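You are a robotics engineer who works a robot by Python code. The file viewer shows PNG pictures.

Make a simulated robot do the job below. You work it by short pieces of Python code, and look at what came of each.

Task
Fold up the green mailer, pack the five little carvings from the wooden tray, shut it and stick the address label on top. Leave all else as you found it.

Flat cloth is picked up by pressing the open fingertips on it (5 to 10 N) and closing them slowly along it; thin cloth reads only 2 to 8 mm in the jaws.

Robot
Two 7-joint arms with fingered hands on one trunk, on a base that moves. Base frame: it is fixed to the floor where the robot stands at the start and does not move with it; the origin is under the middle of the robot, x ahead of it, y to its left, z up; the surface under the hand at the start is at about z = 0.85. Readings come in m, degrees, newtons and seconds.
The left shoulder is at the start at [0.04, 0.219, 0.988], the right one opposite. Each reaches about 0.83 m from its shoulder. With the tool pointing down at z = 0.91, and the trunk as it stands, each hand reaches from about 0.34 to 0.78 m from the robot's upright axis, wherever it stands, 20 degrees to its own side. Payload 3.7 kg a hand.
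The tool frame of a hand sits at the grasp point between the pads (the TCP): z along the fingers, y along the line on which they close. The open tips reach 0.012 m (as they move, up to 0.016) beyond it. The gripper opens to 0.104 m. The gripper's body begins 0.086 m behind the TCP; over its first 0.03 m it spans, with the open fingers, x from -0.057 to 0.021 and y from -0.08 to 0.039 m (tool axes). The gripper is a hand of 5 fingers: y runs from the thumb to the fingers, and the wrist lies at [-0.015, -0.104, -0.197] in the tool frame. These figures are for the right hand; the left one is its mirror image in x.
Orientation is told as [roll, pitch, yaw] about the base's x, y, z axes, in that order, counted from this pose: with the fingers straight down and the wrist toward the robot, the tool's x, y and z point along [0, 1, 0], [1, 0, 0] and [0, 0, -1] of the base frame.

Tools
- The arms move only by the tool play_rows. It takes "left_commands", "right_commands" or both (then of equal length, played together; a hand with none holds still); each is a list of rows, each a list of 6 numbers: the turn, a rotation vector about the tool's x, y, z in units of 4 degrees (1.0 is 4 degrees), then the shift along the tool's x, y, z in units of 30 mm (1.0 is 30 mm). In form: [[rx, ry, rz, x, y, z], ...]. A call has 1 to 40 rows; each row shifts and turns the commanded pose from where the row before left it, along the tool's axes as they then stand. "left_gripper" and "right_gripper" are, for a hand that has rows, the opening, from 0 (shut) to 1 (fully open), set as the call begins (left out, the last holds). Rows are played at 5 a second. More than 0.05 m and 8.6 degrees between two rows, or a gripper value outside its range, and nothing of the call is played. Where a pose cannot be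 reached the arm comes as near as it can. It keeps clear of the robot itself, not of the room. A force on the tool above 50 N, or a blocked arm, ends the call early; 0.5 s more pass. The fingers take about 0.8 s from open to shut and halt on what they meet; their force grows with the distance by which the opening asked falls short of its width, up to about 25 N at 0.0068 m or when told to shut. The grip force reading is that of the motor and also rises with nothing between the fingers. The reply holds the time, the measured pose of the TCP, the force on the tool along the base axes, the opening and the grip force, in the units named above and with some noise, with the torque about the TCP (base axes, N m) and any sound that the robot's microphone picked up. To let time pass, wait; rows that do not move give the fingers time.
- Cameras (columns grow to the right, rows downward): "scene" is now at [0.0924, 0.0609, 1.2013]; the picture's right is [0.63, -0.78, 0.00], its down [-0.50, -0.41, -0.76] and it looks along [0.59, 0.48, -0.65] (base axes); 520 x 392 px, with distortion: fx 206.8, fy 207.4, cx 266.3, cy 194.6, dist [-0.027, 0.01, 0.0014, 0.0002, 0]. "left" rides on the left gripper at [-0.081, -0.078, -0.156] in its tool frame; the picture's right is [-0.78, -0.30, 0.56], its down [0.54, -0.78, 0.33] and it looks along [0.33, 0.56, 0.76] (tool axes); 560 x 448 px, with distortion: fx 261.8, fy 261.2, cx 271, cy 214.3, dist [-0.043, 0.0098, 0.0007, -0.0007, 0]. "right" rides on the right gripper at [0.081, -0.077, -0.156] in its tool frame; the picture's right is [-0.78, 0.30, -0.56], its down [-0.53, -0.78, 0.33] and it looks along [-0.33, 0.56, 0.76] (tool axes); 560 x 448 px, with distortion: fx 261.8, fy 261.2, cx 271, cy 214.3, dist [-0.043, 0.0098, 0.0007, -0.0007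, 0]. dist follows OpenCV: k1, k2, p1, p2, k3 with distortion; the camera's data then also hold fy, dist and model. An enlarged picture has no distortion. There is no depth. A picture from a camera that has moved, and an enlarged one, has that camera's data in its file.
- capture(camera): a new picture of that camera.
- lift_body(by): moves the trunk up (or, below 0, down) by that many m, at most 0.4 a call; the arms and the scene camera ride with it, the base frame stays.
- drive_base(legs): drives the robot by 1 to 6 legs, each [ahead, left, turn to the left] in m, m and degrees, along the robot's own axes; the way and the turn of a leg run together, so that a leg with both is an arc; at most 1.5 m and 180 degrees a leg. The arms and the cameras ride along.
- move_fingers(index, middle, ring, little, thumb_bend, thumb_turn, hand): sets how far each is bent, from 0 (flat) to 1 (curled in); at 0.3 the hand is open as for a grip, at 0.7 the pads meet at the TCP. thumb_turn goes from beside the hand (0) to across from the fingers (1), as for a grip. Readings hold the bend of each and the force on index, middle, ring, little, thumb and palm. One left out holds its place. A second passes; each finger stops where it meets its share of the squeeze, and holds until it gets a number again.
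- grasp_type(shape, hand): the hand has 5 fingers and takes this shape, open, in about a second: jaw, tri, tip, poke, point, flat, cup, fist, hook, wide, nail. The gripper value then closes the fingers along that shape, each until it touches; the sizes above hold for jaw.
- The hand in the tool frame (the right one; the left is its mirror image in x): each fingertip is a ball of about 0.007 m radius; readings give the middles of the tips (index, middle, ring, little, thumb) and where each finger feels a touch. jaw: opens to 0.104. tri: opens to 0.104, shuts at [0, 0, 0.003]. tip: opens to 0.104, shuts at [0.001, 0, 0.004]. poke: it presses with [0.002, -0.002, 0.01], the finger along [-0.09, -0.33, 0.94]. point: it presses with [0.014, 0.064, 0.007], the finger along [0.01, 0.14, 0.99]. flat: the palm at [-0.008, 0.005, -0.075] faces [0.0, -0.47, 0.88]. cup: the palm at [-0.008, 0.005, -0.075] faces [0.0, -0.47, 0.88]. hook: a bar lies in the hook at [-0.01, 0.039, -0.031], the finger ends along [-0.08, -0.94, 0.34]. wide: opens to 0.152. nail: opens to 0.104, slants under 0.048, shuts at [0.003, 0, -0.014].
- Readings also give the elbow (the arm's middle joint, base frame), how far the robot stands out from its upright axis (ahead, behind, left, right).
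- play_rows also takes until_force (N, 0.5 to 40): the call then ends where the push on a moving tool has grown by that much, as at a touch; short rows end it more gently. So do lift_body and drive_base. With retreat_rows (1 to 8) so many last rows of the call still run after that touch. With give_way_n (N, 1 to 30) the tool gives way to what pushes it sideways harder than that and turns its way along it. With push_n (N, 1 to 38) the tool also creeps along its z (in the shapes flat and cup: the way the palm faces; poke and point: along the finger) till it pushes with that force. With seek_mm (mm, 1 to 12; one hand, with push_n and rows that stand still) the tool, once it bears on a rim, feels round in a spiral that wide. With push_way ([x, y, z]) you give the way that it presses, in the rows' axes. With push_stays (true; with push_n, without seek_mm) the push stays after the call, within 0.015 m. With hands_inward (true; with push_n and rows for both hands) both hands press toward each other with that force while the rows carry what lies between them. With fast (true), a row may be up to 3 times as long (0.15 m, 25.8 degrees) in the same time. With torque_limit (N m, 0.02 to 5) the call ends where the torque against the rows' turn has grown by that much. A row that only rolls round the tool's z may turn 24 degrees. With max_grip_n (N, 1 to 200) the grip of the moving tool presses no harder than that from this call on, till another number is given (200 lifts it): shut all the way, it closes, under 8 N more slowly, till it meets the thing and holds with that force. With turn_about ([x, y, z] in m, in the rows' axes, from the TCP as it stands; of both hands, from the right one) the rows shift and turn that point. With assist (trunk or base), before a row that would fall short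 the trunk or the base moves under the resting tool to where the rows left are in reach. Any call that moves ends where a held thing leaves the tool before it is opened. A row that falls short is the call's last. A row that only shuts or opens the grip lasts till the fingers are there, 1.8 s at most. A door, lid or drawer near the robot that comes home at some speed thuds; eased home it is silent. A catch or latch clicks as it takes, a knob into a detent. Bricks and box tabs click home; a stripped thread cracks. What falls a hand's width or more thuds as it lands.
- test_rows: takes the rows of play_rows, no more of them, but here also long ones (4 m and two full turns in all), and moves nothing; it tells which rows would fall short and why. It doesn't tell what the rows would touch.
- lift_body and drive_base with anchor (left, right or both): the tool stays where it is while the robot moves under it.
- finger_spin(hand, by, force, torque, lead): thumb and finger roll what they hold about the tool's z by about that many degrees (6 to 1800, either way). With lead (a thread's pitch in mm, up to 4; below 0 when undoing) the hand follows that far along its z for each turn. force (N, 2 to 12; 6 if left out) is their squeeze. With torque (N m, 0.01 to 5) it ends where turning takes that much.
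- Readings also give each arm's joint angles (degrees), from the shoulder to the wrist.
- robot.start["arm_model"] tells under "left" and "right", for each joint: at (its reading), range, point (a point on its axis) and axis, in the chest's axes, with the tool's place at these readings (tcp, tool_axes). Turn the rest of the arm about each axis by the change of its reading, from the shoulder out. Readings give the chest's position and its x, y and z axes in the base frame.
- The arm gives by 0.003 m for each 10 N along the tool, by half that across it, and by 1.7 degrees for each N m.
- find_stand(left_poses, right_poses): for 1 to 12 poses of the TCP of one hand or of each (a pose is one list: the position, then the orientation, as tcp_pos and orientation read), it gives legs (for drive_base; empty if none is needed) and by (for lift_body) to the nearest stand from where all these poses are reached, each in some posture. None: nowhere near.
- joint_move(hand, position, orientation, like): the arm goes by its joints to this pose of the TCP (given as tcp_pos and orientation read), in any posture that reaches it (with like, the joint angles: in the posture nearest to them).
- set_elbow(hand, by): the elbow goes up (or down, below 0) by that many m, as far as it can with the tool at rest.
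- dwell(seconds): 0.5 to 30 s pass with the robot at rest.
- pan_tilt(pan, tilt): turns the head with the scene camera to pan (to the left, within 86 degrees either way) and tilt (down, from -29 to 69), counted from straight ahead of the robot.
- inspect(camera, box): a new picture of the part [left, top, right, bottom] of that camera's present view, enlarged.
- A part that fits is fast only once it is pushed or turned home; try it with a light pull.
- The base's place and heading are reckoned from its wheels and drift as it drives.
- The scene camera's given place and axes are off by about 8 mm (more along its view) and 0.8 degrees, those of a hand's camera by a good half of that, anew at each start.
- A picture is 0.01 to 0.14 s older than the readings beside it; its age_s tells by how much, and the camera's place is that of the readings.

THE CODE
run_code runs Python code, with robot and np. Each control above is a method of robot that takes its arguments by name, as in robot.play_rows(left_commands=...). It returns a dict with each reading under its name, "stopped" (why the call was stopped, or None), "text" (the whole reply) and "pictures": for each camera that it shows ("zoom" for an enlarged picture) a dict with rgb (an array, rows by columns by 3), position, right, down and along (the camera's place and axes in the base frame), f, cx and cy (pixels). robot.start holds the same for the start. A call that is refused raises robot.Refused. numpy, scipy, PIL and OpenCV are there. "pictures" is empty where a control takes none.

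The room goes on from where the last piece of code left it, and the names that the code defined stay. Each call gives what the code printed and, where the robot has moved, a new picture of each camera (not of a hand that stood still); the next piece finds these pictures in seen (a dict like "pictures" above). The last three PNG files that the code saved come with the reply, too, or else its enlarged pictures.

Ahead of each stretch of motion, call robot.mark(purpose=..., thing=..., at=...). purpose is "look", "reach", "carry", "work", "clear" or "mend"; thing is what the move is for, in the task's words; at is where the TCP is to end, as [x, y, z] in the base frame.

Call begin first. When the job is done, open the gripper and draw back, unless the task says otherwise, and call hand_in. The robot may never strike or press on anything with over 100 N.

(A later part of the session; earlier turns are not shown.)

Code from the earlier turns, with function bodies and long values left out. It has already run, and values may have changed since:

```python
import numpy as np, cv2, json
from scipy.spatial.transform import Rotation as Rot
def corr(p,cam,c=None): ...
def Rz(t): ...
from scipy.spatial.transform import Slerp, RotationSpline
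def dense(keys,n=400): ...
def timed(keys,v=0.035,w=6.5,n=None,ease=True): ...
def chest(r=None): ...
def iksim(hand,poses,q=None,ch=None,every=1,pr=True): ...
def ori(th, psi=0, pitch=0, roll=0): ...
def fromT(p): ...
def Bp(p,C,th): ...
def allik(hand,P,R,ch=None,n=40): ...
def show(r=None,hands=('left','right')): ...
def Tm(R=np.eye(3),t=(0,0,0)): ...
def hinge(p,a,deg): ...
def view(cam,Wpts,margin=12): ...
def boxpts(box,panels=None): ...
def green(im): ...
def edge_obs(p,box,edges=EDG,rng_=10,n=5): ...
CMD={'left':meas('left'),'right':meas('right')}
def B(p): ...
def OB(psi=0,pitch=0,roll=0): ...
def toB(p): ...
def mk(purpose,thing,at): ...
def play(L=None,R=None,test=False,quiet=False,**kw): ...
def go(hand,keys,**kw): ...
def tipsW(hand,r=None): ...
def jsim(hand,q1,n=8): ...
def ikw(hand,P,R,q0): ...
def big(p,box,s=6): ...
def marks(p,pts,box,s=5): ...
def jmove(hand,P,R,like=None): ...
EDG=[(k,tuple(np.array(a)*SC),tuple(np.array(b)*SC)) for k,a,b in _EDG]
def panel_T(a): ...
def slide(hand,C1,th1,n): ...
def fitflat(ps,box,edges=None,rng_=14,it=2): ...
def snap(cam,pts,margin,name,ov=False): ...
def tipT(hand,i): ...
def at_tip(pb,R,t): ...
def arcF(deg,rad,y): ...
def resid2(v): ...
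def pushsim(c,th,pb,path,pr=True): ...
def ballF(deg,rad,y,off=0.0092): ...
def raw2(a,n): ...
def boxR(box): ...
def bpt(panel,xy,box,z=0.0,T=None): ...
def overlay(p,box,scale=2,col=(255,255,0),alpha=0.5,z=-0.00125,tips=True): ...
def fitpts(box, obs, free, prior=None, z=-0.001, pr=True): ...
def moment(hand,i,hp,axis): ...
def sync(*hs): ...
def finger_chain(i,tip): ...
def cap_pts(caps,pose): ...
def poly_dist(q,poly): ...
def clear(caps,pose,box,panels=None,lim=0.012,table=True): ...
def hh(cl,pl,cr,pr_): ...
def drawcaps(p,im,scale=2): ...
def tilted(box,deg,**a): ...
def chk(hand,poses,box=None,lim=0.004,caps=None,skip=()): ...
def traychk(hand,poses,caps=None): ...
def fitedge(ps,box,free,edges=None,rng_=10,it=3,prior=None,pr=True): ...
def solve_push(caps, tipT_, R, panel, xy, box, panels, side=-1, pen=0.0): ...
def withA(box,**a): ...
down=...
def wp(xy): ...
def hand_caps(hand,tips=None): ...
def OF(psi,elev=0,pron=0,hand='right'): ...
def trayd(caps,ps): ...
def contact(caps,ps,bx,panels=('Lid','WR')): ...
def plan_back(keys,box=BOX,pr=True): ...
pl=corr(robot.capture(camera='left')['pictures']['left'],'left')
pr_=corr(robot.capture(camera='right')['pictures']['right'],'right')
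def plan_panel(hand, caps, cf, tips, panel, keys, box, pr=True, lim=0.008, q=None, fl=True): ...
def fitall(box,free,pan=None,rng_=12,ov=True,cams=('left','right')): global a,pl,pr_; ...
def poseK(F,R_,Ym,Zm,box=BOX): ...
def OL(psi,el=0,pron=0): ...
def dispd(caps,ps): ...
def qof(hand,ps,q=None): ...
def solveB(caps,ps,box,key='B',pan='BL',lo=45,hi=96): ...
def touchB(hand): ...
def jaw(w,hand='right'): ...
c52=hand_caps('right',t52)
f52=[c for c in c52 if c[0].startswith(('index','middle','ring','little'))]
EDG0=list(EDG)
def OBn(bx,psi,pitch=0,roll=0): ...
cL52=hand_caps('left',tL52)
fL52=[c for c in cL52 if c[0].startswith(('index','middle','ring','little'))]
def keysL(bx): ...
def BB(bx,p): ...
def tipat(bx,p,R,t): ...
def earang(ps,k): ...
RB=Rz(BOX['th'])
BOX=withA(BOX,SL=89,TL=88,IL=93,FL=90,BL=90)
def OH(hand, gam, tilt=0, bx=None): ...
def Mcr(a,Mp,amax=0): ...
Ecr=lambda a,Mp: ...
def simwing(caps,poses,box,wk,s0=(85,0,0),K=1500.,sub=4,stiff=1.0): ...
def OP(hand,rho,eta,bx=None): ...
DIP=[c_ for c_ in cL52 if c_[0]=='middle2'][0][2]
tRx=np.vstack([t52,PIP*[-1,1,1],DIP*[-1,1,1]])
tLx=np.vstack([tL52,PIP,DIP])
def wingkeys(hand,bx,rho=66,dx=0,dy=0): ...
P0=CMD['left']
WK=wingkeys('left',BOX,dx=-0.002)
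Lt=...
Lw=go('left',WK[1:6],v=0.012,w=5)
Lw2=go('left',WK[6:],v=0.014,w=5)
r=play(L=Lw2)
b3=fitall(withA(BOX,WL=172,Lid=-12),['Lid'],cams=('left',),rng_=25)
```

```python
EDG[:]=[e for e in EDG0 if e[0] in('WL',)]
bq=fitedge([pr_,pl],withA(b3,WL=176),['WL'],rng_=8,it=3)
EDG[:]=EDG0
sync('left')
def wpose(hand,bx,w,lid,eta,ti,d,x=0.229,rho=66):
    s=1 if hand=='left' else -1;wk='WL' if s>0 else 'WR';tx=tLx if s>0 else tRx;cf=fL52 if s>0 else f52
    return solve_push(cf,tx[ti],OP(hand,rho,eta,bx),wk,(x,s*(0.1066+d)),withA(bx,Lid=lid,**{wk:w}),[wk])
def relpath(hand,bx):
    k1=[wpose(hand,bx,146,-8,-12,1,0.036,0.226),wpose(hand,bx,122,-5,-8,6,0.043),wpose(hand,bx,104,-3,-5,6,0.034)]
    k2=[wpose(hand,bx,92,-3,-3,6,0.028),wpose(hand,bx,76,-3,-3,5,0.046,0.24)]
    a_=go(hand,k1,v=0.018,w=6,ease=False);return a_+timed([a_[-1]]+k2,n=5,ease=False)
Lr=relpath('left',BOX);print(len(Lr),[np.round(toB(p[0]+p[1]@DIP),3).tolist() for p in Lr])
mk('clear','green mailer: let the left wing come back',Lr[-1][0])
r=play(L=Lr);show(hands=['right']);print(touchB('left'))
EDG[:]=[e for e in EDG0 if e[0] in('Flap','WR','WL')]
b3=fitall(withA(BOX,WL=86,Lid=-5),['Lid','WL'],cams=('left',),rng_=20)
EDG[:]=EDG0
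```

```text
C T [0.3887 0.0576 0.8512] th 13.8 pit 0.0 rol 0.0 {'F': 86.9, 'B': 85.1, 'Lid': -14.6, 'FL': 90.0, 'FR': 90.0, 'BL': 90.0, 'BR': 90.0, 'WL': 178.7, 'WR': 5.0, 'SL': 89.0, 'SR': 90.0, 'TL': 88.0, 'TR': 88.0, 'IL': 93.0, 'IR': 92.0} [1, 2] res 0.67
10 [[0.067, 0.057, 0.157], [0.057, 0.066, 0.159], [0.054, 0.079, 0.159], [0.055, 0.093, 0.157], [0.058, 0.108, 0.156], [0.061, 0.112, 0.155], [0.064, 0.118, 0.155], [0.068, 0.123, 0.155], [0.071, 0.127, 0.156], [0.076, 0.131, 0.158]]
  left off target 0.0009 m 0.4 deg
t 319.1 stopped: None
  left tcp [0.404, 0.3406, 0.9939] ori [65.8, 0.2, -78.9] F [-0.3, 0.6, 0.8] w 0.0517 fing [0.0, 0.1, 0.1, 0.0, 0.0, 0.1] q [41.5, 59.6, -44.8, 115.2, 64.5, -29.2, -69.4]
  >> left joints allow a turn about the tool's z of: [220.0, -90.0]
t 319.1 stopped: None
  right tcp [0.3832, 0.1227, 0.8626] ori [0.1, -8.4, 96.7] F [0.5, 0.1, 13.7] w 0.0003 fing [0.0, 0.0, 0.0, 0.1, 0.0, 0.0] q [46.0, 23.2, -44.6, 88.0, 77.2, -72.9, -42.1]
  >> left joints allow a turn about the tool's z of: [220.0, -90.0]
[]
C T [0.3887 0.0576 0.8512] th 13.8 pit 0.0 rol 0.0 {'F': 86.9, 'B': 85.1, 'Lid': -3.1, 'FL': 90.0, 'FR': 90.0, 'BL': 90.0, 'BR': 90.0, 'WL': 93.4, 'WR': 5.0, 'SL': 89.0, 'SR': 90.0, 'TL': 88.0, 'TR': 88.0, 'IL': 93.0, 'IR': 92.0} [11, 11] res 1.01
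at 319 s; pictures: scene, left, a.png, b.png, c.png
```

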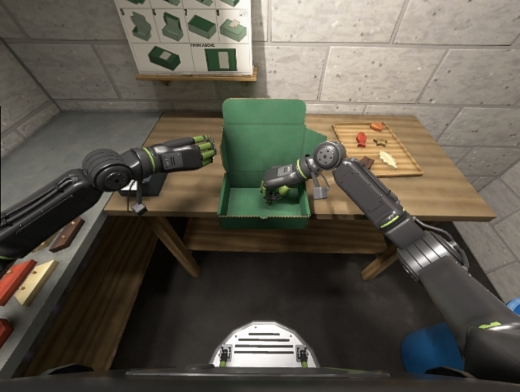

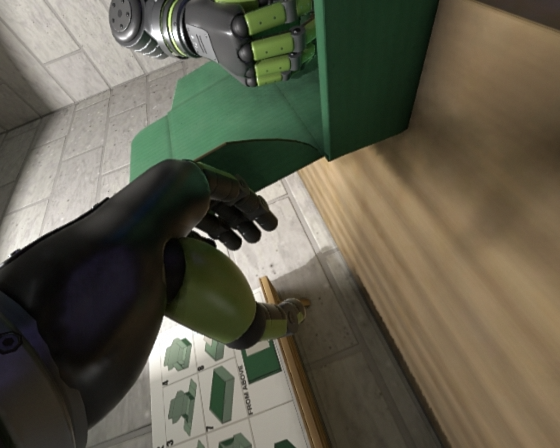

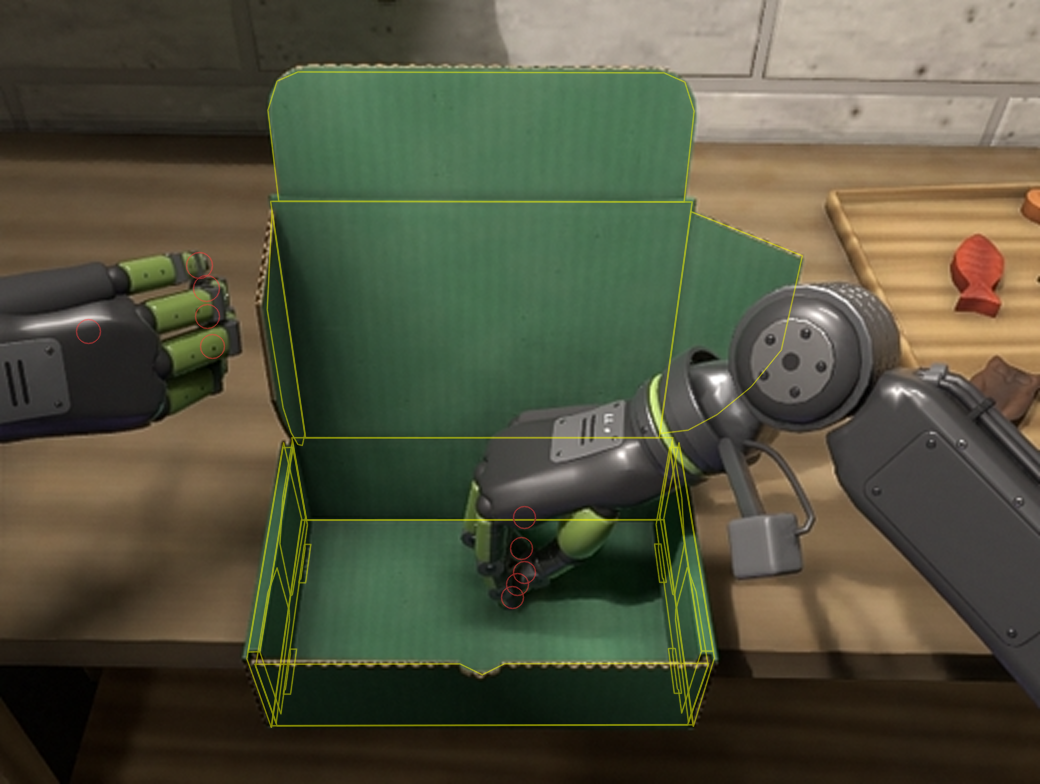

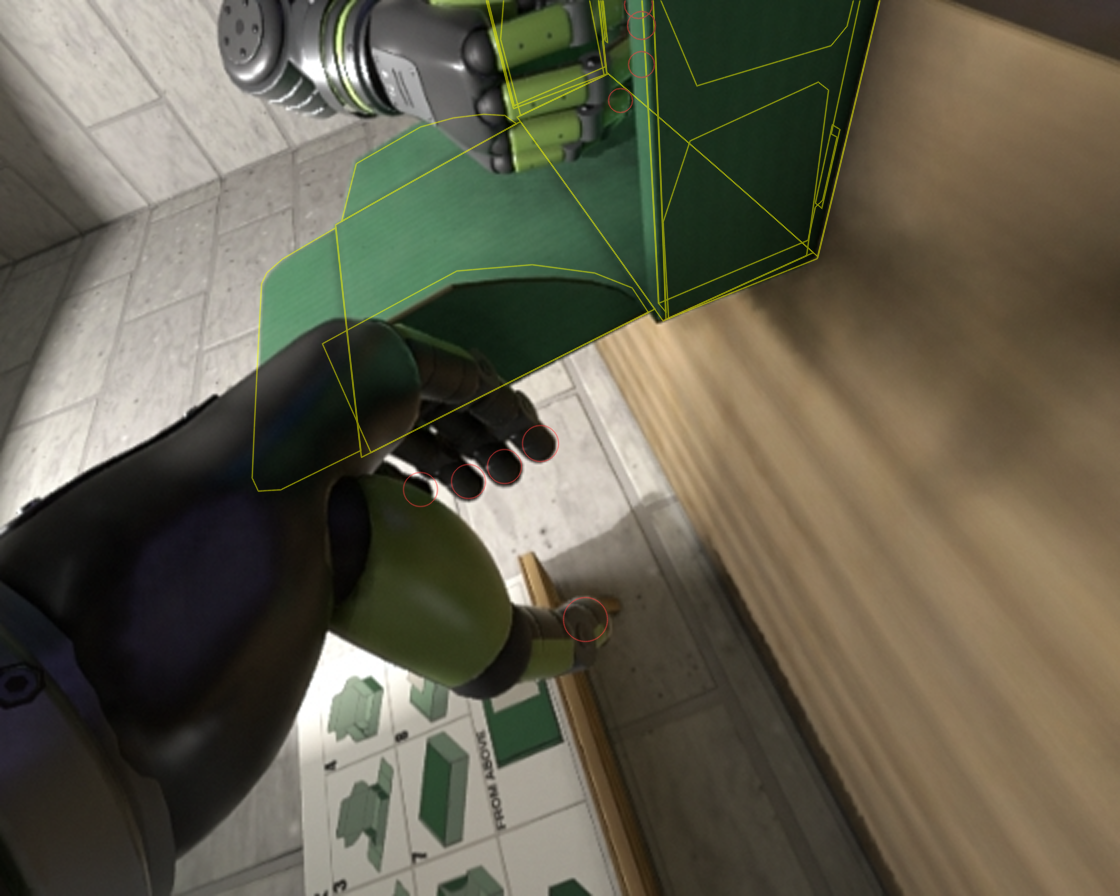

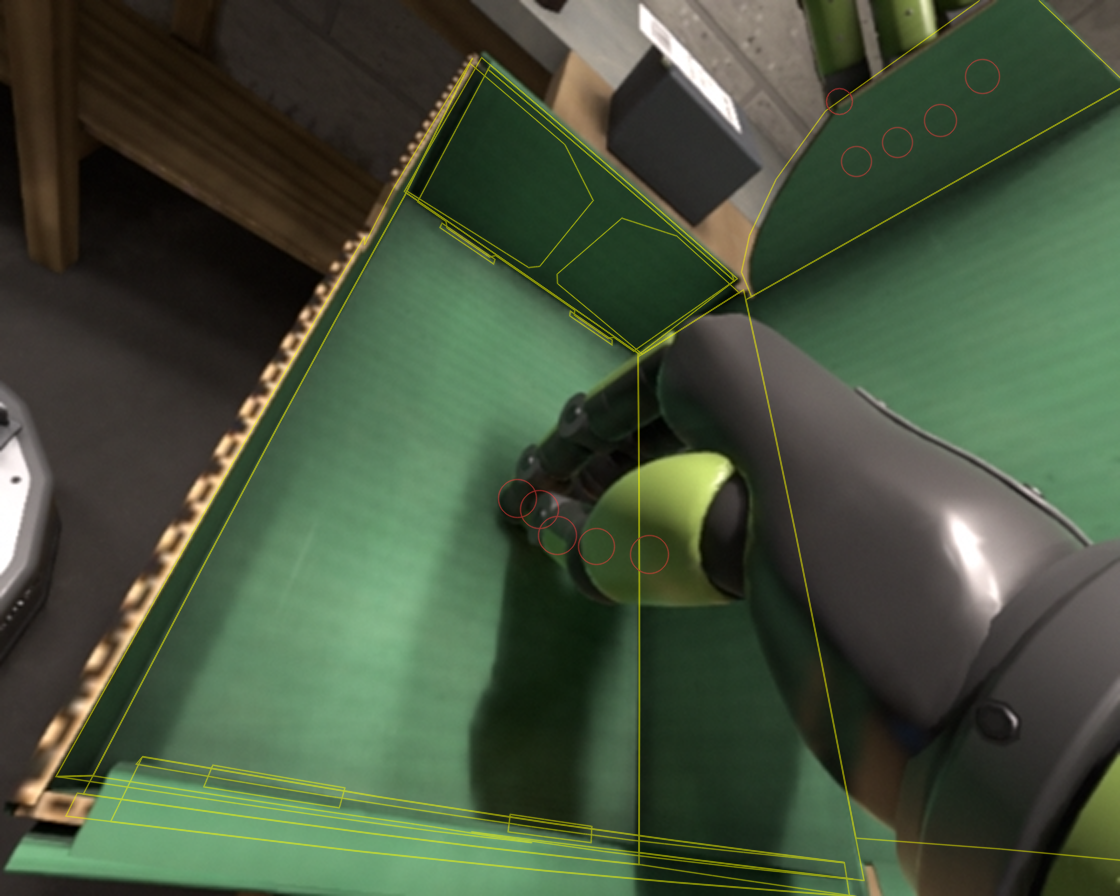

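```python
BOX=withA(BOX,WL=88.5,Lid=-3)
sync('left','right');PL0,PR0=CMD['left'],CMD['right']
tLs=jaw(0.0,'left');cLs=hand_caps('left',tLs);PIPs=[c_ for c_ in cLs if c_[0]=='middle1'][0][2];print(PIPs)
BN=dict(BOX,C=B([0.10,0,0]))
Rh=OB(-4,0,0)
p_in=at_tip((0.052,0.0,0.056),Rh,PIPs);p_push=at_tip((0.0705+0.10,0.0,0.056),Rh,PIPs)
kl=[(PL0[0]+RB@np.array([-0.03,0.012,0.0]),PL0[1]),(B([-0.035,0.17,0.15]),Slerp([0,1],Rot.from_matrix([PL0[1],Rh]))(0.35).as_matrix()),(B([-0.035,0.06,0.125]),Slerp([0,1],Rot.from_matrix([PL0[1],Rh]))(0.8).as_matrix()),(B([-0.012,0.0,0.075]),Rh),p_in]
Ll=go('left',kl,v=0.034,w=7);n_=len(Ll)
WKR=wingkeys('right',BN,dx=-0.002)
preR=(WKR[0][0]+RB@np.array([-0.02,-0.035,0]),WKR[0][1])
kr=[(PR0[0]+[0,0,0.03],OB(84,8)),(B([0.005,-0.06,0.105]),OP('right',6,0)),(B([0.0,-0.19,0.13]),OP('right',26,8)),(B([0.06,-0.285,0.14]),OP('right',52,18)),preR]
Rl=go('right',kr,n=n_)
print(n_);chk('left',Ll,BOX,lim=0.008,caps=cL52);chk('left',Ll[4:],BOX,lim=0.008,caps=cLs);chk('right',Rl[1:],BOX,lim=0.008,caps=c52);print([hh(cL52,p,c52,q_)[2] for p,q_ in zip(Ll,Rl)]);traychk('right',Rl,c52)
Lp=timed([p_in,p_push],v=0.017);print(clear(cLs,p_push,BN,lim=0.015),clear(c52,preR,BN,lim=0.06),np.round(toB(p_in[0]),3))
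HOLDL=(BB(BN,[0.0,0.025,0.0125]),OBn(BN,-8,3));print(clear(cLs,HOLDL,BN,lim=0.03),[hh(cLs,HOLDL,c52,p)[2] for p in WKR])
t=play(L=Ll+Lp+timed([p_push,HOLDL],n=3),R=Rl,test=True)
```

```text
[ 0.011   0.0396 -0.0282]
20
left near: {19: [('B', 'middle1', 3.8), ('Lid', 'middle1', 4.5)]}
left near: clear
right near: clear
[131.4, 124.6, 123.1, 127.0, 142.4, 163.6, 184.9, 202.5, 217.3, 226.6, 234.1, 240.0, 244.3, 246.3, 244.7, 227.4, 204.6, 185.0, 176.5, 172.8]
tray (0.1036, 19, 'thumb3')
[('B', 'middle1', -0.6), ('Lid', 'middle1', 3.6)] [('WR', 'middle1', 44.5)] [ 0.012 -0.008  0.028]
[('base', 'thumb3', -0.0), ('table', 'thumb3', 2.5), ('B', 'middle1', 29.5)] [161.1, 146.3, 136.3, 121.1, 107.8, 102.8, 91.5, 82.1, 80.1, 82.7, 80.8]
TEST 32 rows: left hand would fall short: row 8 (row 8: joint 4 at its end (1 is at the shoulder); short by 0.007 m and 3.0 degrees; another posture of the arm reaches the last pose; with assist the robot looks for a place from which the rows are in reach)
left fingertips at the last pose, as now bent (base frame): [[0.491, 0.19, 0.861], [0.489, 0.207, 0.861], [0.488, 0.223, 0.865], [0.487, 0.238, 0.878], [0.424, 0.189, 0.859]]
right fingertips at the last pose, as now bent (base frame): [[0.63, -0.076, 0.982], [0.636, -0.081, 0.999], [0.641, -0.079, 1.016], [0.637, -0.075, 1.034], [0.629, -0.076, 0.991]]
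at 319 s; pictures: scene
```

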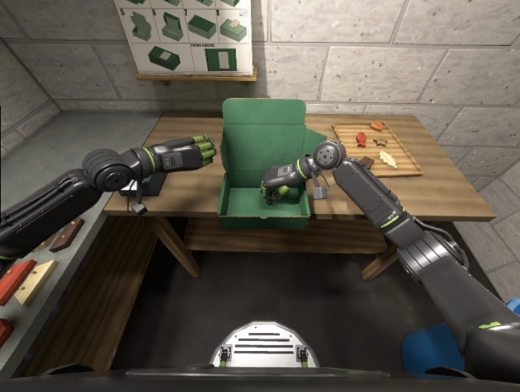

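```python
kl=[(PL0[0]+RB@np.array([-0.025,0.012,-0.008]),OP('left',50,-2)),(B([-0.02,0.175,0.115]),OP('left',18,18)),(B([-0.035,0.09,0.105]),OB(-42,0)),(B([-0.018,0.015,0.08]),OB(-12,0)),p_in]
Ll=go('left',kl,v=0.034,w=7);n_=len(Ll);Rl=go('right',kr,n=n_)
print(n_);chk('left',Ll[:4],BOX,lim=0.008,caps=cL52);chk('left',Ll[2:],BOX,lim=0.01,caps=cLs);chk('right',Rl[1:],BOX,lim=0.008,caps=c52);print([hh(cL52,p,c52,q_)[2] for p,q_ in zip(Ll,Rl)])
t=play(L=Ll+Lp+timed([p_push,HOLDL],n=3),R=Rl,test=True)
```

```text
21
left near: clear
left near: {9: [('WL', 'ring1', 8.7)], 10: [('WL', 'little1', 5.4)], 11: [('WL', 'little1', 7.3)]}
right near: clear
[130.8, 121.1, 117.8, 119.9, 134.2, 156.7, 179.5, 201.2, 220.4, 233.6, 242.1, 247.6, 251.3, 253.2, 253.3, 250.5, 247.0, 231.8, 201.0, 181.9, 172.8]
TEST 33 rows: every row is in reach
left fingertips at the last pose, as now bent (base frame): [[0.491, 0.19, 0.861], [0.489, 0.207, 0.861], [0.488, 0.223, 0.865], [0.487, 0.238, 0.878], [0.424, 0.189, 0.859]]
right fingertips at the last pose, as now bent (base frame): [[0.63, -0.076, 0.981], [0.636, -0.081, 0.999], [0.641, -0.079, 1.016], [0.637, -0.076, 1.034], [0.629, -0.076, 0.99]]
at 319 s; pictures: scene
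```

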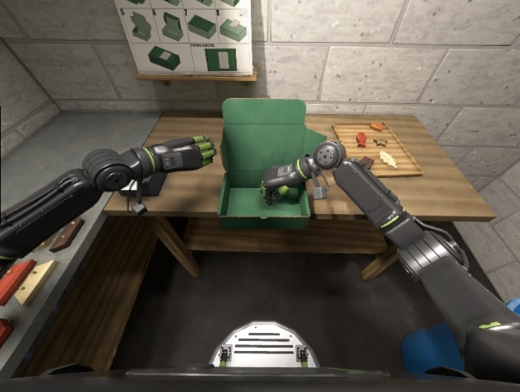

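```python
kl=[(PL0[0]+RB@np.array([-0.025,0.012,-0.008]),OP('left',50,-2)),(B([-0.026,0.177,0.113]),OP('left',18,18)),(B([-0.048,0.09,0.103]),OB(-44,0)),(B([-0.024,0.012,0.085]),OB(-12,0)),p_in]
Ll=go('left',kl,v=0.034,w=7);n_=len(Ll);Rl=go('right',kr,n=n_)
chk('left',Ll[2:],BOX,lim=0.01,caps=cLs)
t=play(L=Ll+Lp,R=Rl,test=True)
if 'every row is in reach' in t['text']:
    mk('reach','green mailer: inside its back wall',p_in[0])
    r=play(L=Ll[:2],R=Rl[:2],quiet=True);print(r['stopped'],r['right_force']);sync('left','right')
    r=play(L=Ll[2:],R=Rl[2:],left_gripper=0.0,right_gripper=0.342);print(touchB('left'))
    if r['stopped'] is None:
        mk('carry','green mailer: slide it fully onto the table',p_push[0])
        r=play(L=Lp);print(touchB('left'))
    EDG[:]=[e for e in EDG0 if e[0] in('Flap','WR','F')]
    b3=fitall(BN,['x','y','th'],cams=('right',),rng_=20)
    EDG[:]=EDG0
```

```text
left near: clear
TEST 30 rows: every row is in reach
left fingertips at the last pose, as now bent (base frame): [[0.528, 0.167, 0.875], [0.525, 0.184, 0.875], [0.524, 0.2, 0.879], [0.522, 0.215, 0.892], [0.461, 0.162, 0.876]]
right fingertips at the last pose, as now bent (base frame): [[0.63, -0.076, 0.981], [0.636, -0.081, 0.999], [0.641, -0.079, 1.016], [0.637, -0.076, 1.034], [0.629, -0.076, 0.99]]
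None [0.7, 0.0, -0.2]
  left off target 0.0020 m 0.4 deg
  right off target 0.0032 m 0.2 deg
t 325.2 stopped: None
  left tcp [0.38, 0.1401, 0.8802] ori [0.3, -0.1, 9.6] F [0.0, -0.7, -0.4] w 0.0002 fing [0.0, 0.0, 0.0, 0.0, 0.1, 0.0] q [55.9, 16.2, -67.2, 104.9, 24.3, -94.9, 66.1]
  right tcp [0.6268, -0.0854, 0.9866] ori [-66.0, -0.1, 79.7] F [-0.5, 0.9, 0.1] w 0.0518 fing [0.1, 0.0, 0.0, 0.0, 0.0, 0.0] q [41.5, 40.6, -30.9, 93.5, 37.7, -40.9, -58.8]
  >> left joints allow a turn about the tool's z of: [210.0, -120.0]
  >> right joints allow a turn about the tool's z of: [70.0, -210.0]
[]
  left off target 0.0040 m 0.4 deg
t 327.3 stopped: None
  left tcp [0.4953, 0.1709, 0.8789] ori [0.3, 0.0, 9.6] F [-0.6, 0.5, 0.1] w 0.0002 fing [0.0, 0.0, 0.0, 0.1, 0.0, 0.0] q [63.0, 9.5, -64.2, 75.4, 28.8, -78.5, 52.9]
  >> left joints allow a turn about the tool's z of: [90.0, -70.0]
[]
C T [0.4838 0.063  0.8512] th 9.6 pit 0.0 rol 0.0 {'F': 86.9, 'B': 85.1, 'Lid': -3.0, 'FL': 90.0, 'FR': 90.0, 'BL': 90.0, 'BR': 90.0, 'WL': 88.5, 'WR': 5.0, 'SL': 89.0, 'SR': 90.0, 'TL': 88.0, 'TR': 88.0, 'IL': 93.0, 'IR': 92.0} [15, 9] res 1.02
at 327 s; pictures: scene, right, left, a.png, b.png, c.png
```

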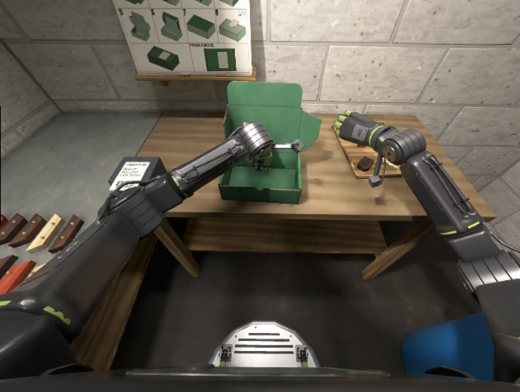

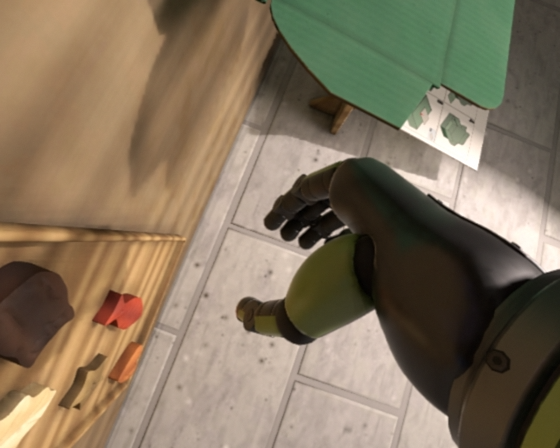

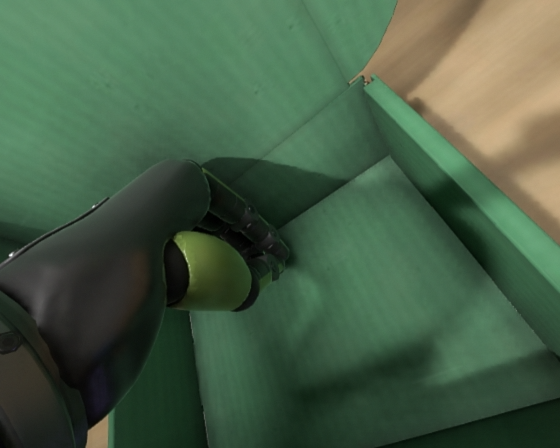

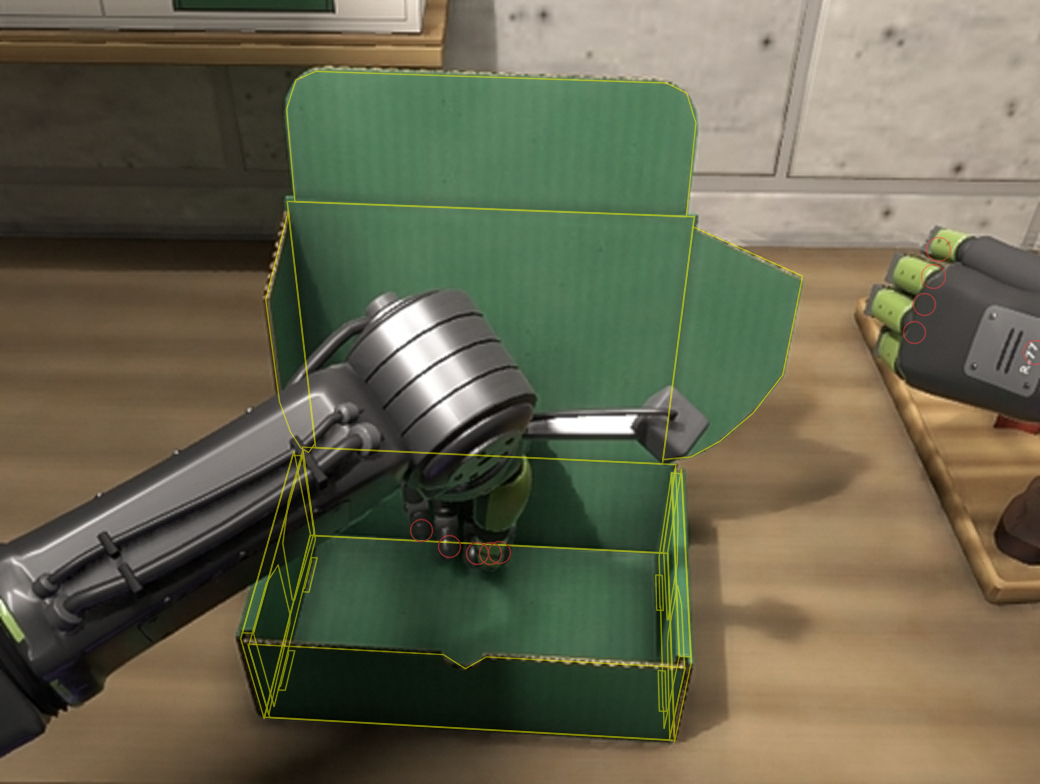

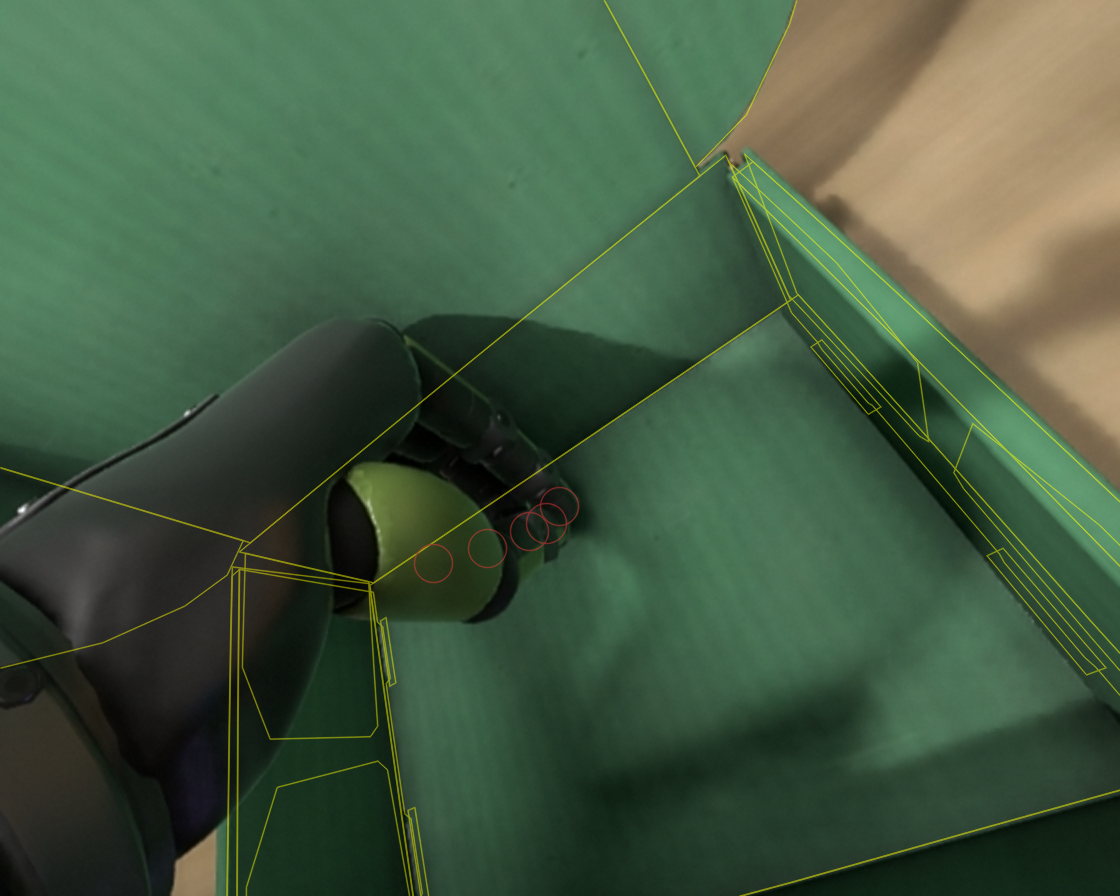

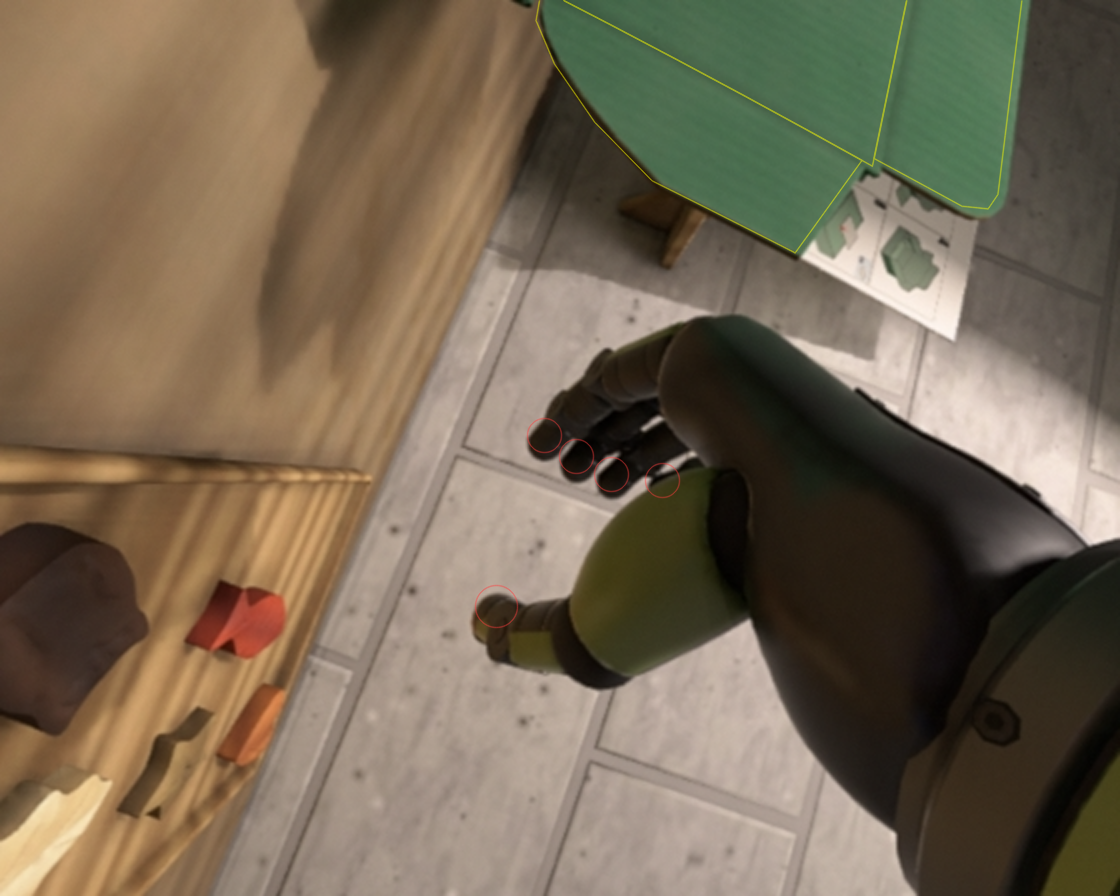

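```python
TRAYPIC=[pr_]
BOX=dict(b3);RB=Rz(BOX['th']);sync('left','right')
HOLDL=(B([0.012,0.02,0.0125]),OB(-6,3))
WKR=wingkeys('right',BOX,dx=-0.002)
Lh=go('left',[(HOLDL[0]+[0,0,0.004],HOLDL[1])],n=4);Rh_=go('right',[WKR[0]],n=4)
print(np.round(toB(CMD['left'][0]),3),np.round(toB(CMD['right'][0]),3),np.round(toB(WKR[0][0]),3),[hh(cLs,HOLDL,c52,p)[2] for p in WKR]);chk('right',Rh_,BOX,lim=0.006,caps=c52)
mk('reach','green mailer: right wing of the lid',WKR[0][0])
r=play(L=Lh,R=Rh_)
mk('work','green mailer: hold its floor down',HOLDL[0])
r=play(L=[CMD['left']]*5,push_n=14,push_way=down(HOLDL[1]),push_stays=True)
EDG[:]=[e for e in EDG0 if e[0] in('Flap','WR','F')]
b3=fitall(BOX,['x','y','th'],cams=('right','left'),rng_=10)
EDG[:]=EDG0
```

```text
[ 0.037 -0.009  0.028] [ 0.126 -0.28   0.136] [ 0.121 -0.248  0.137] [151.9, 135.9, 125.8, 106.2, 92.6, 87.3, 75.6, 65.7, 63.3, 71.9, 73.3]
right near: clear
  left off target 0.0009 m 0.3 deg
  right off target 0.0020 m 0.3 deg
t 328.6 stopped: None
  left tcp [0.4661, 0.1924, 0.8684] ori [-0.1, -2.8, 3.8] F [-0.1, -0.1, -1.1] w 0.0002 fing [0.1, 0.0, 0.0, 0.1, 0.0, 0.0] q [58.5, 18.3, -64.1, 87.3, 28.6, -75.2, 50.4]
  right tcp [0.6163, -0.0533, 0.9865] ori [-65.9, -0.3, 75.5] F [0.6, -0.1, 0.6] w 0.0518 fing [0.0, 0.0, 0.0, 0.0, 0.0, 0.1] q [40.6, 33.7, -30.2, 96.0, 24.0, -47.2, -50.4]
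  >> left joints allow a turn about the tool's z of: [100.0, -100.0]
  >> right joints allow a turn about the tool's z of: [60.0, -200.0]
  left off target 0.0034 m 1.0 deg
t 329.7 stopped: None
  left tcp [0.467, 0.1925, 0.8646] ori [-0.5, -3.8, 3.8] F [-2.6, 1.4, 13.8] w 0.0002 fing [0.0, 0.1, 0.0, 0.0, 0.0, 0.1] q [57.7, 18.4, -64.1, 87.0, 27.5, -73.6, 50.7]
  >> left joints allow a turn about the tool's z of: [100.0, -100.0]
C T [0.4842 0.0624 0.8512] th 9.2 pit 0.0 rol 0.0 {'F': 86.9, 'B': 85.1, 'Lid': -3.0, 'FL': 90.0, 'FR': 90.0, 'BL': 90.0, 'BR': 90.0, 'WL': 88.5, 'WR': 5.0, 'SL': 89.0, 'SR': 90.0, 'TL': 88.0, 'TR': 88.0, 'IL': 93.0, 'IR': 92.0} [15, 12, 3] res 1.28
at 330 s; pictures: scene, right, left, a.png, b.png, c.png
```

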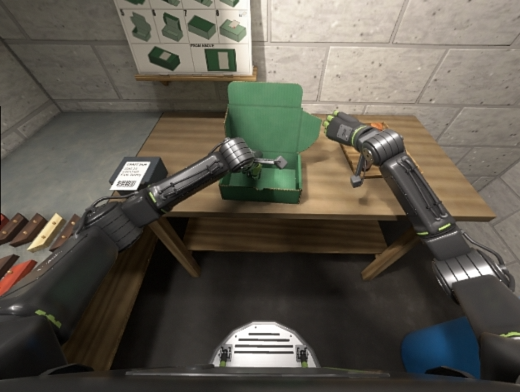

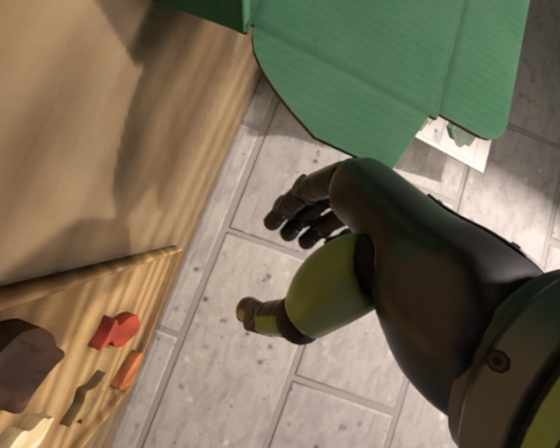

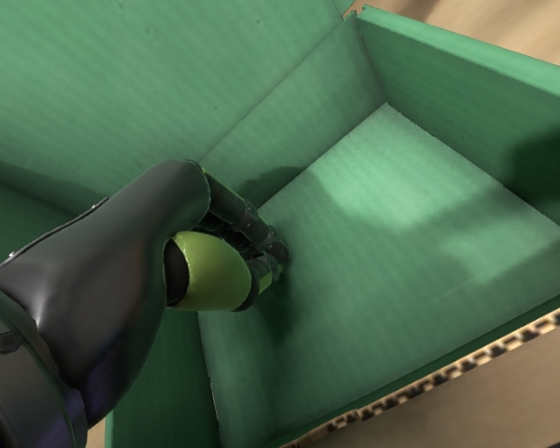

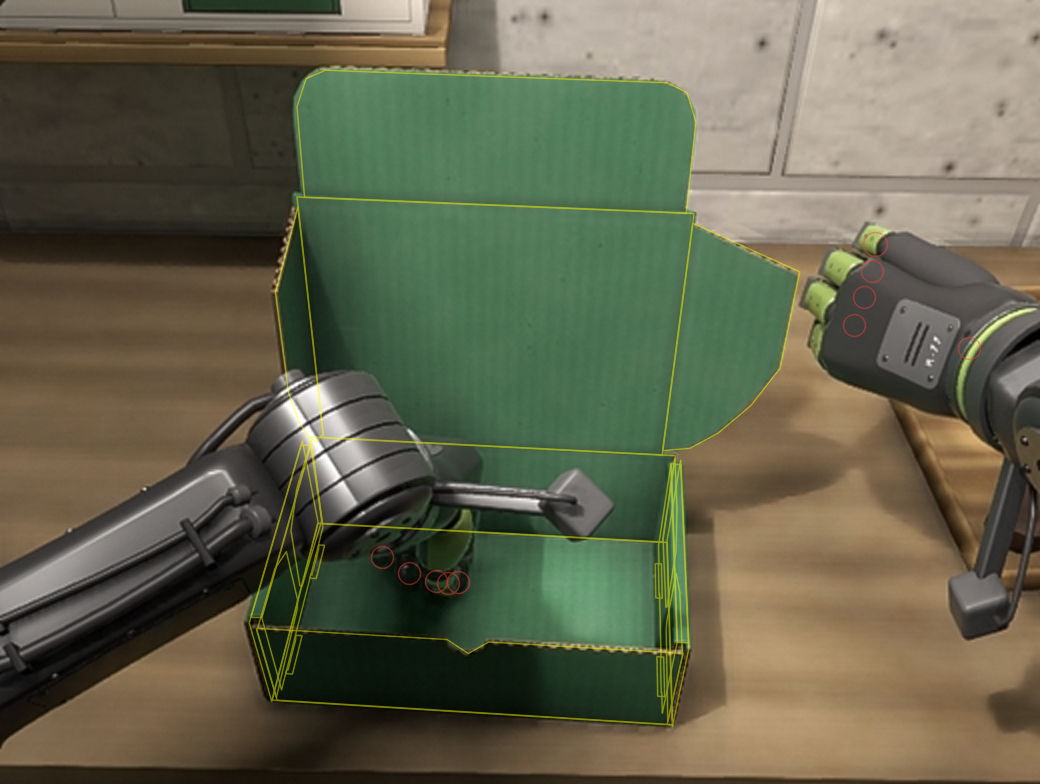

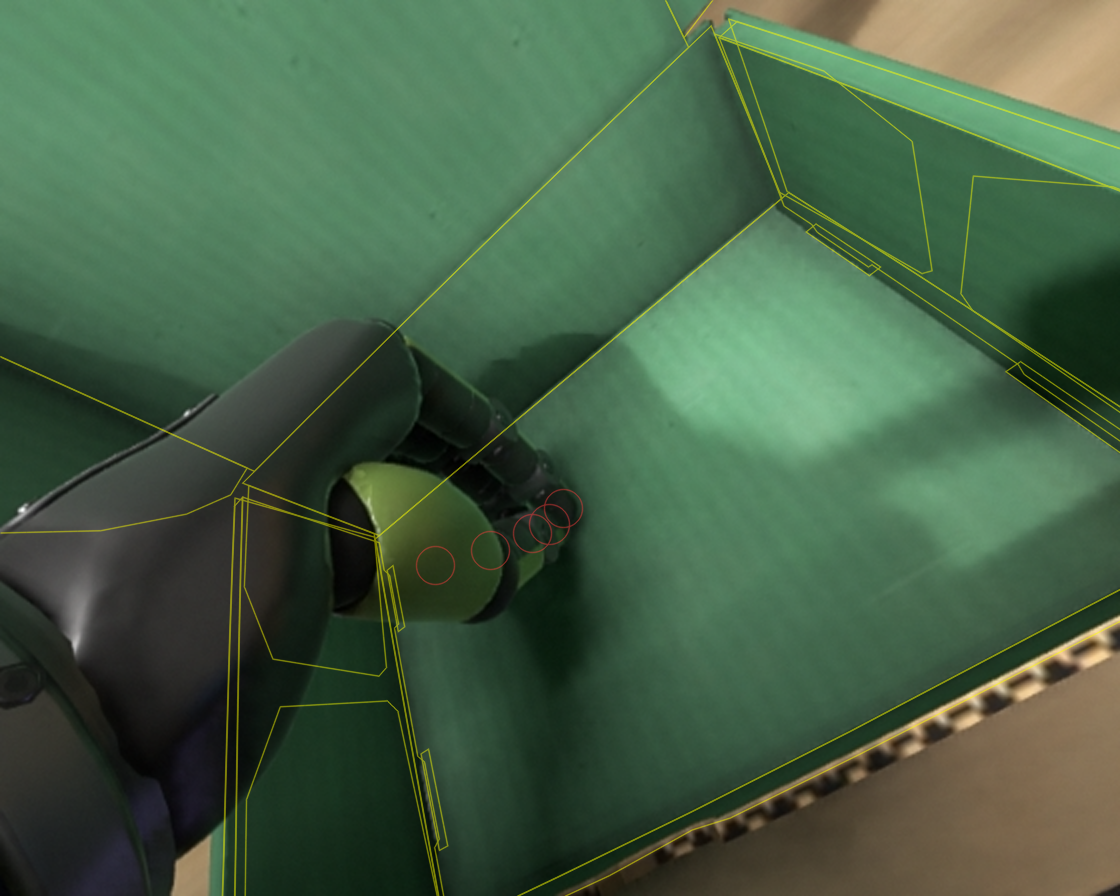

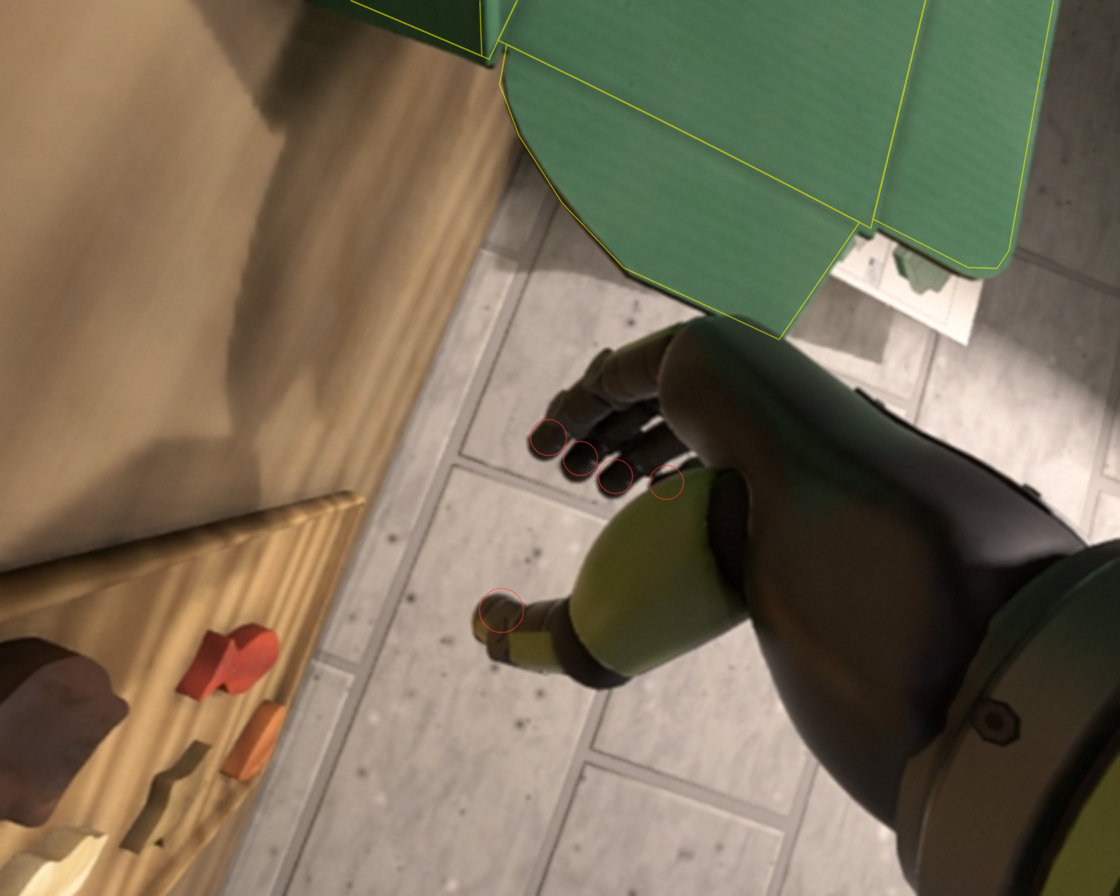

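```python
TRAYPIC.append(pr_)
BOX=dict(b3,C=(b3['C']+BOX['C'])/2,th=(b3['th']+BOX['th'])/2);RB=Rz(BOX['th']);sync('right')
WKR=wingkeys('right',BOX,dx=-0.0025)
mk('work','green mailer: fold the right wing in',WKR[-1][0])
r=play(R=go('right',WKR[1:6],v=0.012,w=5));show(hands=['left']);print(touchB('right'))
EDG[:]=[e for e in EDG0 if e[0] in('Flap',)]
b3=fitall(withA(BOX,WR=76,B=90),['Lid'],cams=('right',),rng_=14)
EDG[:]=EDG0
```

```text
right off target 0.0010 m 0.2 deg
t 332.3 stopped: None
  right tcp [0.5416, -0.0042, 0.9873] ori [-66.1, 0.0, 88.2] F [0.8, -2.0, -0.3] w 0.0523 fing [0.0, 2.0, 0.0, 0.0, 0.0, 0.1] q [36.0, 37.7, -32.5, 109.7, 31.4, -47.6, -53.1]
  >> right joints allow a turn about the tool's z of: [60.0, -220.0]
t 332.3 stopped: None
  left tcp [0.4673, 0.1924, 0.8646] ori [-0.5, -3.7, 3.8] F [-2.2, 1.9, 14.9] w 0.0002 fing [0.0, 0.0, 0.1, 0.0, 0.0, 0.0] q [57.7, 18.4, -64.0, 86.9, 27.6, -73.6, 50.6]
  >> right joints allow a turn about the tool's z of: [60.0, -220.0]
[None, [0.0357, -0.1184, 0.1612], None, None, None]
C T [0.484  0.0627 0.8512] th 9.4 pit 0.0 rol 0.0 {'F': 86.9, 'B': 90.0, 'Lid': -3.9, 'FL': 90.0, 'FR': 90.0, 'BL': 90.0, 'BR': 90.0, 'WL': 88.5, 'WR': 76.0, 'SL': 89.0, 'SR': 90.0, 'TL': 88.0, 'TR': 88.0, 'IL': 93.0, 'IR': 92.0} [5, 5] res 0.73
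at 332 s; pictures: scene, right, a.png, b.png, c.png
```

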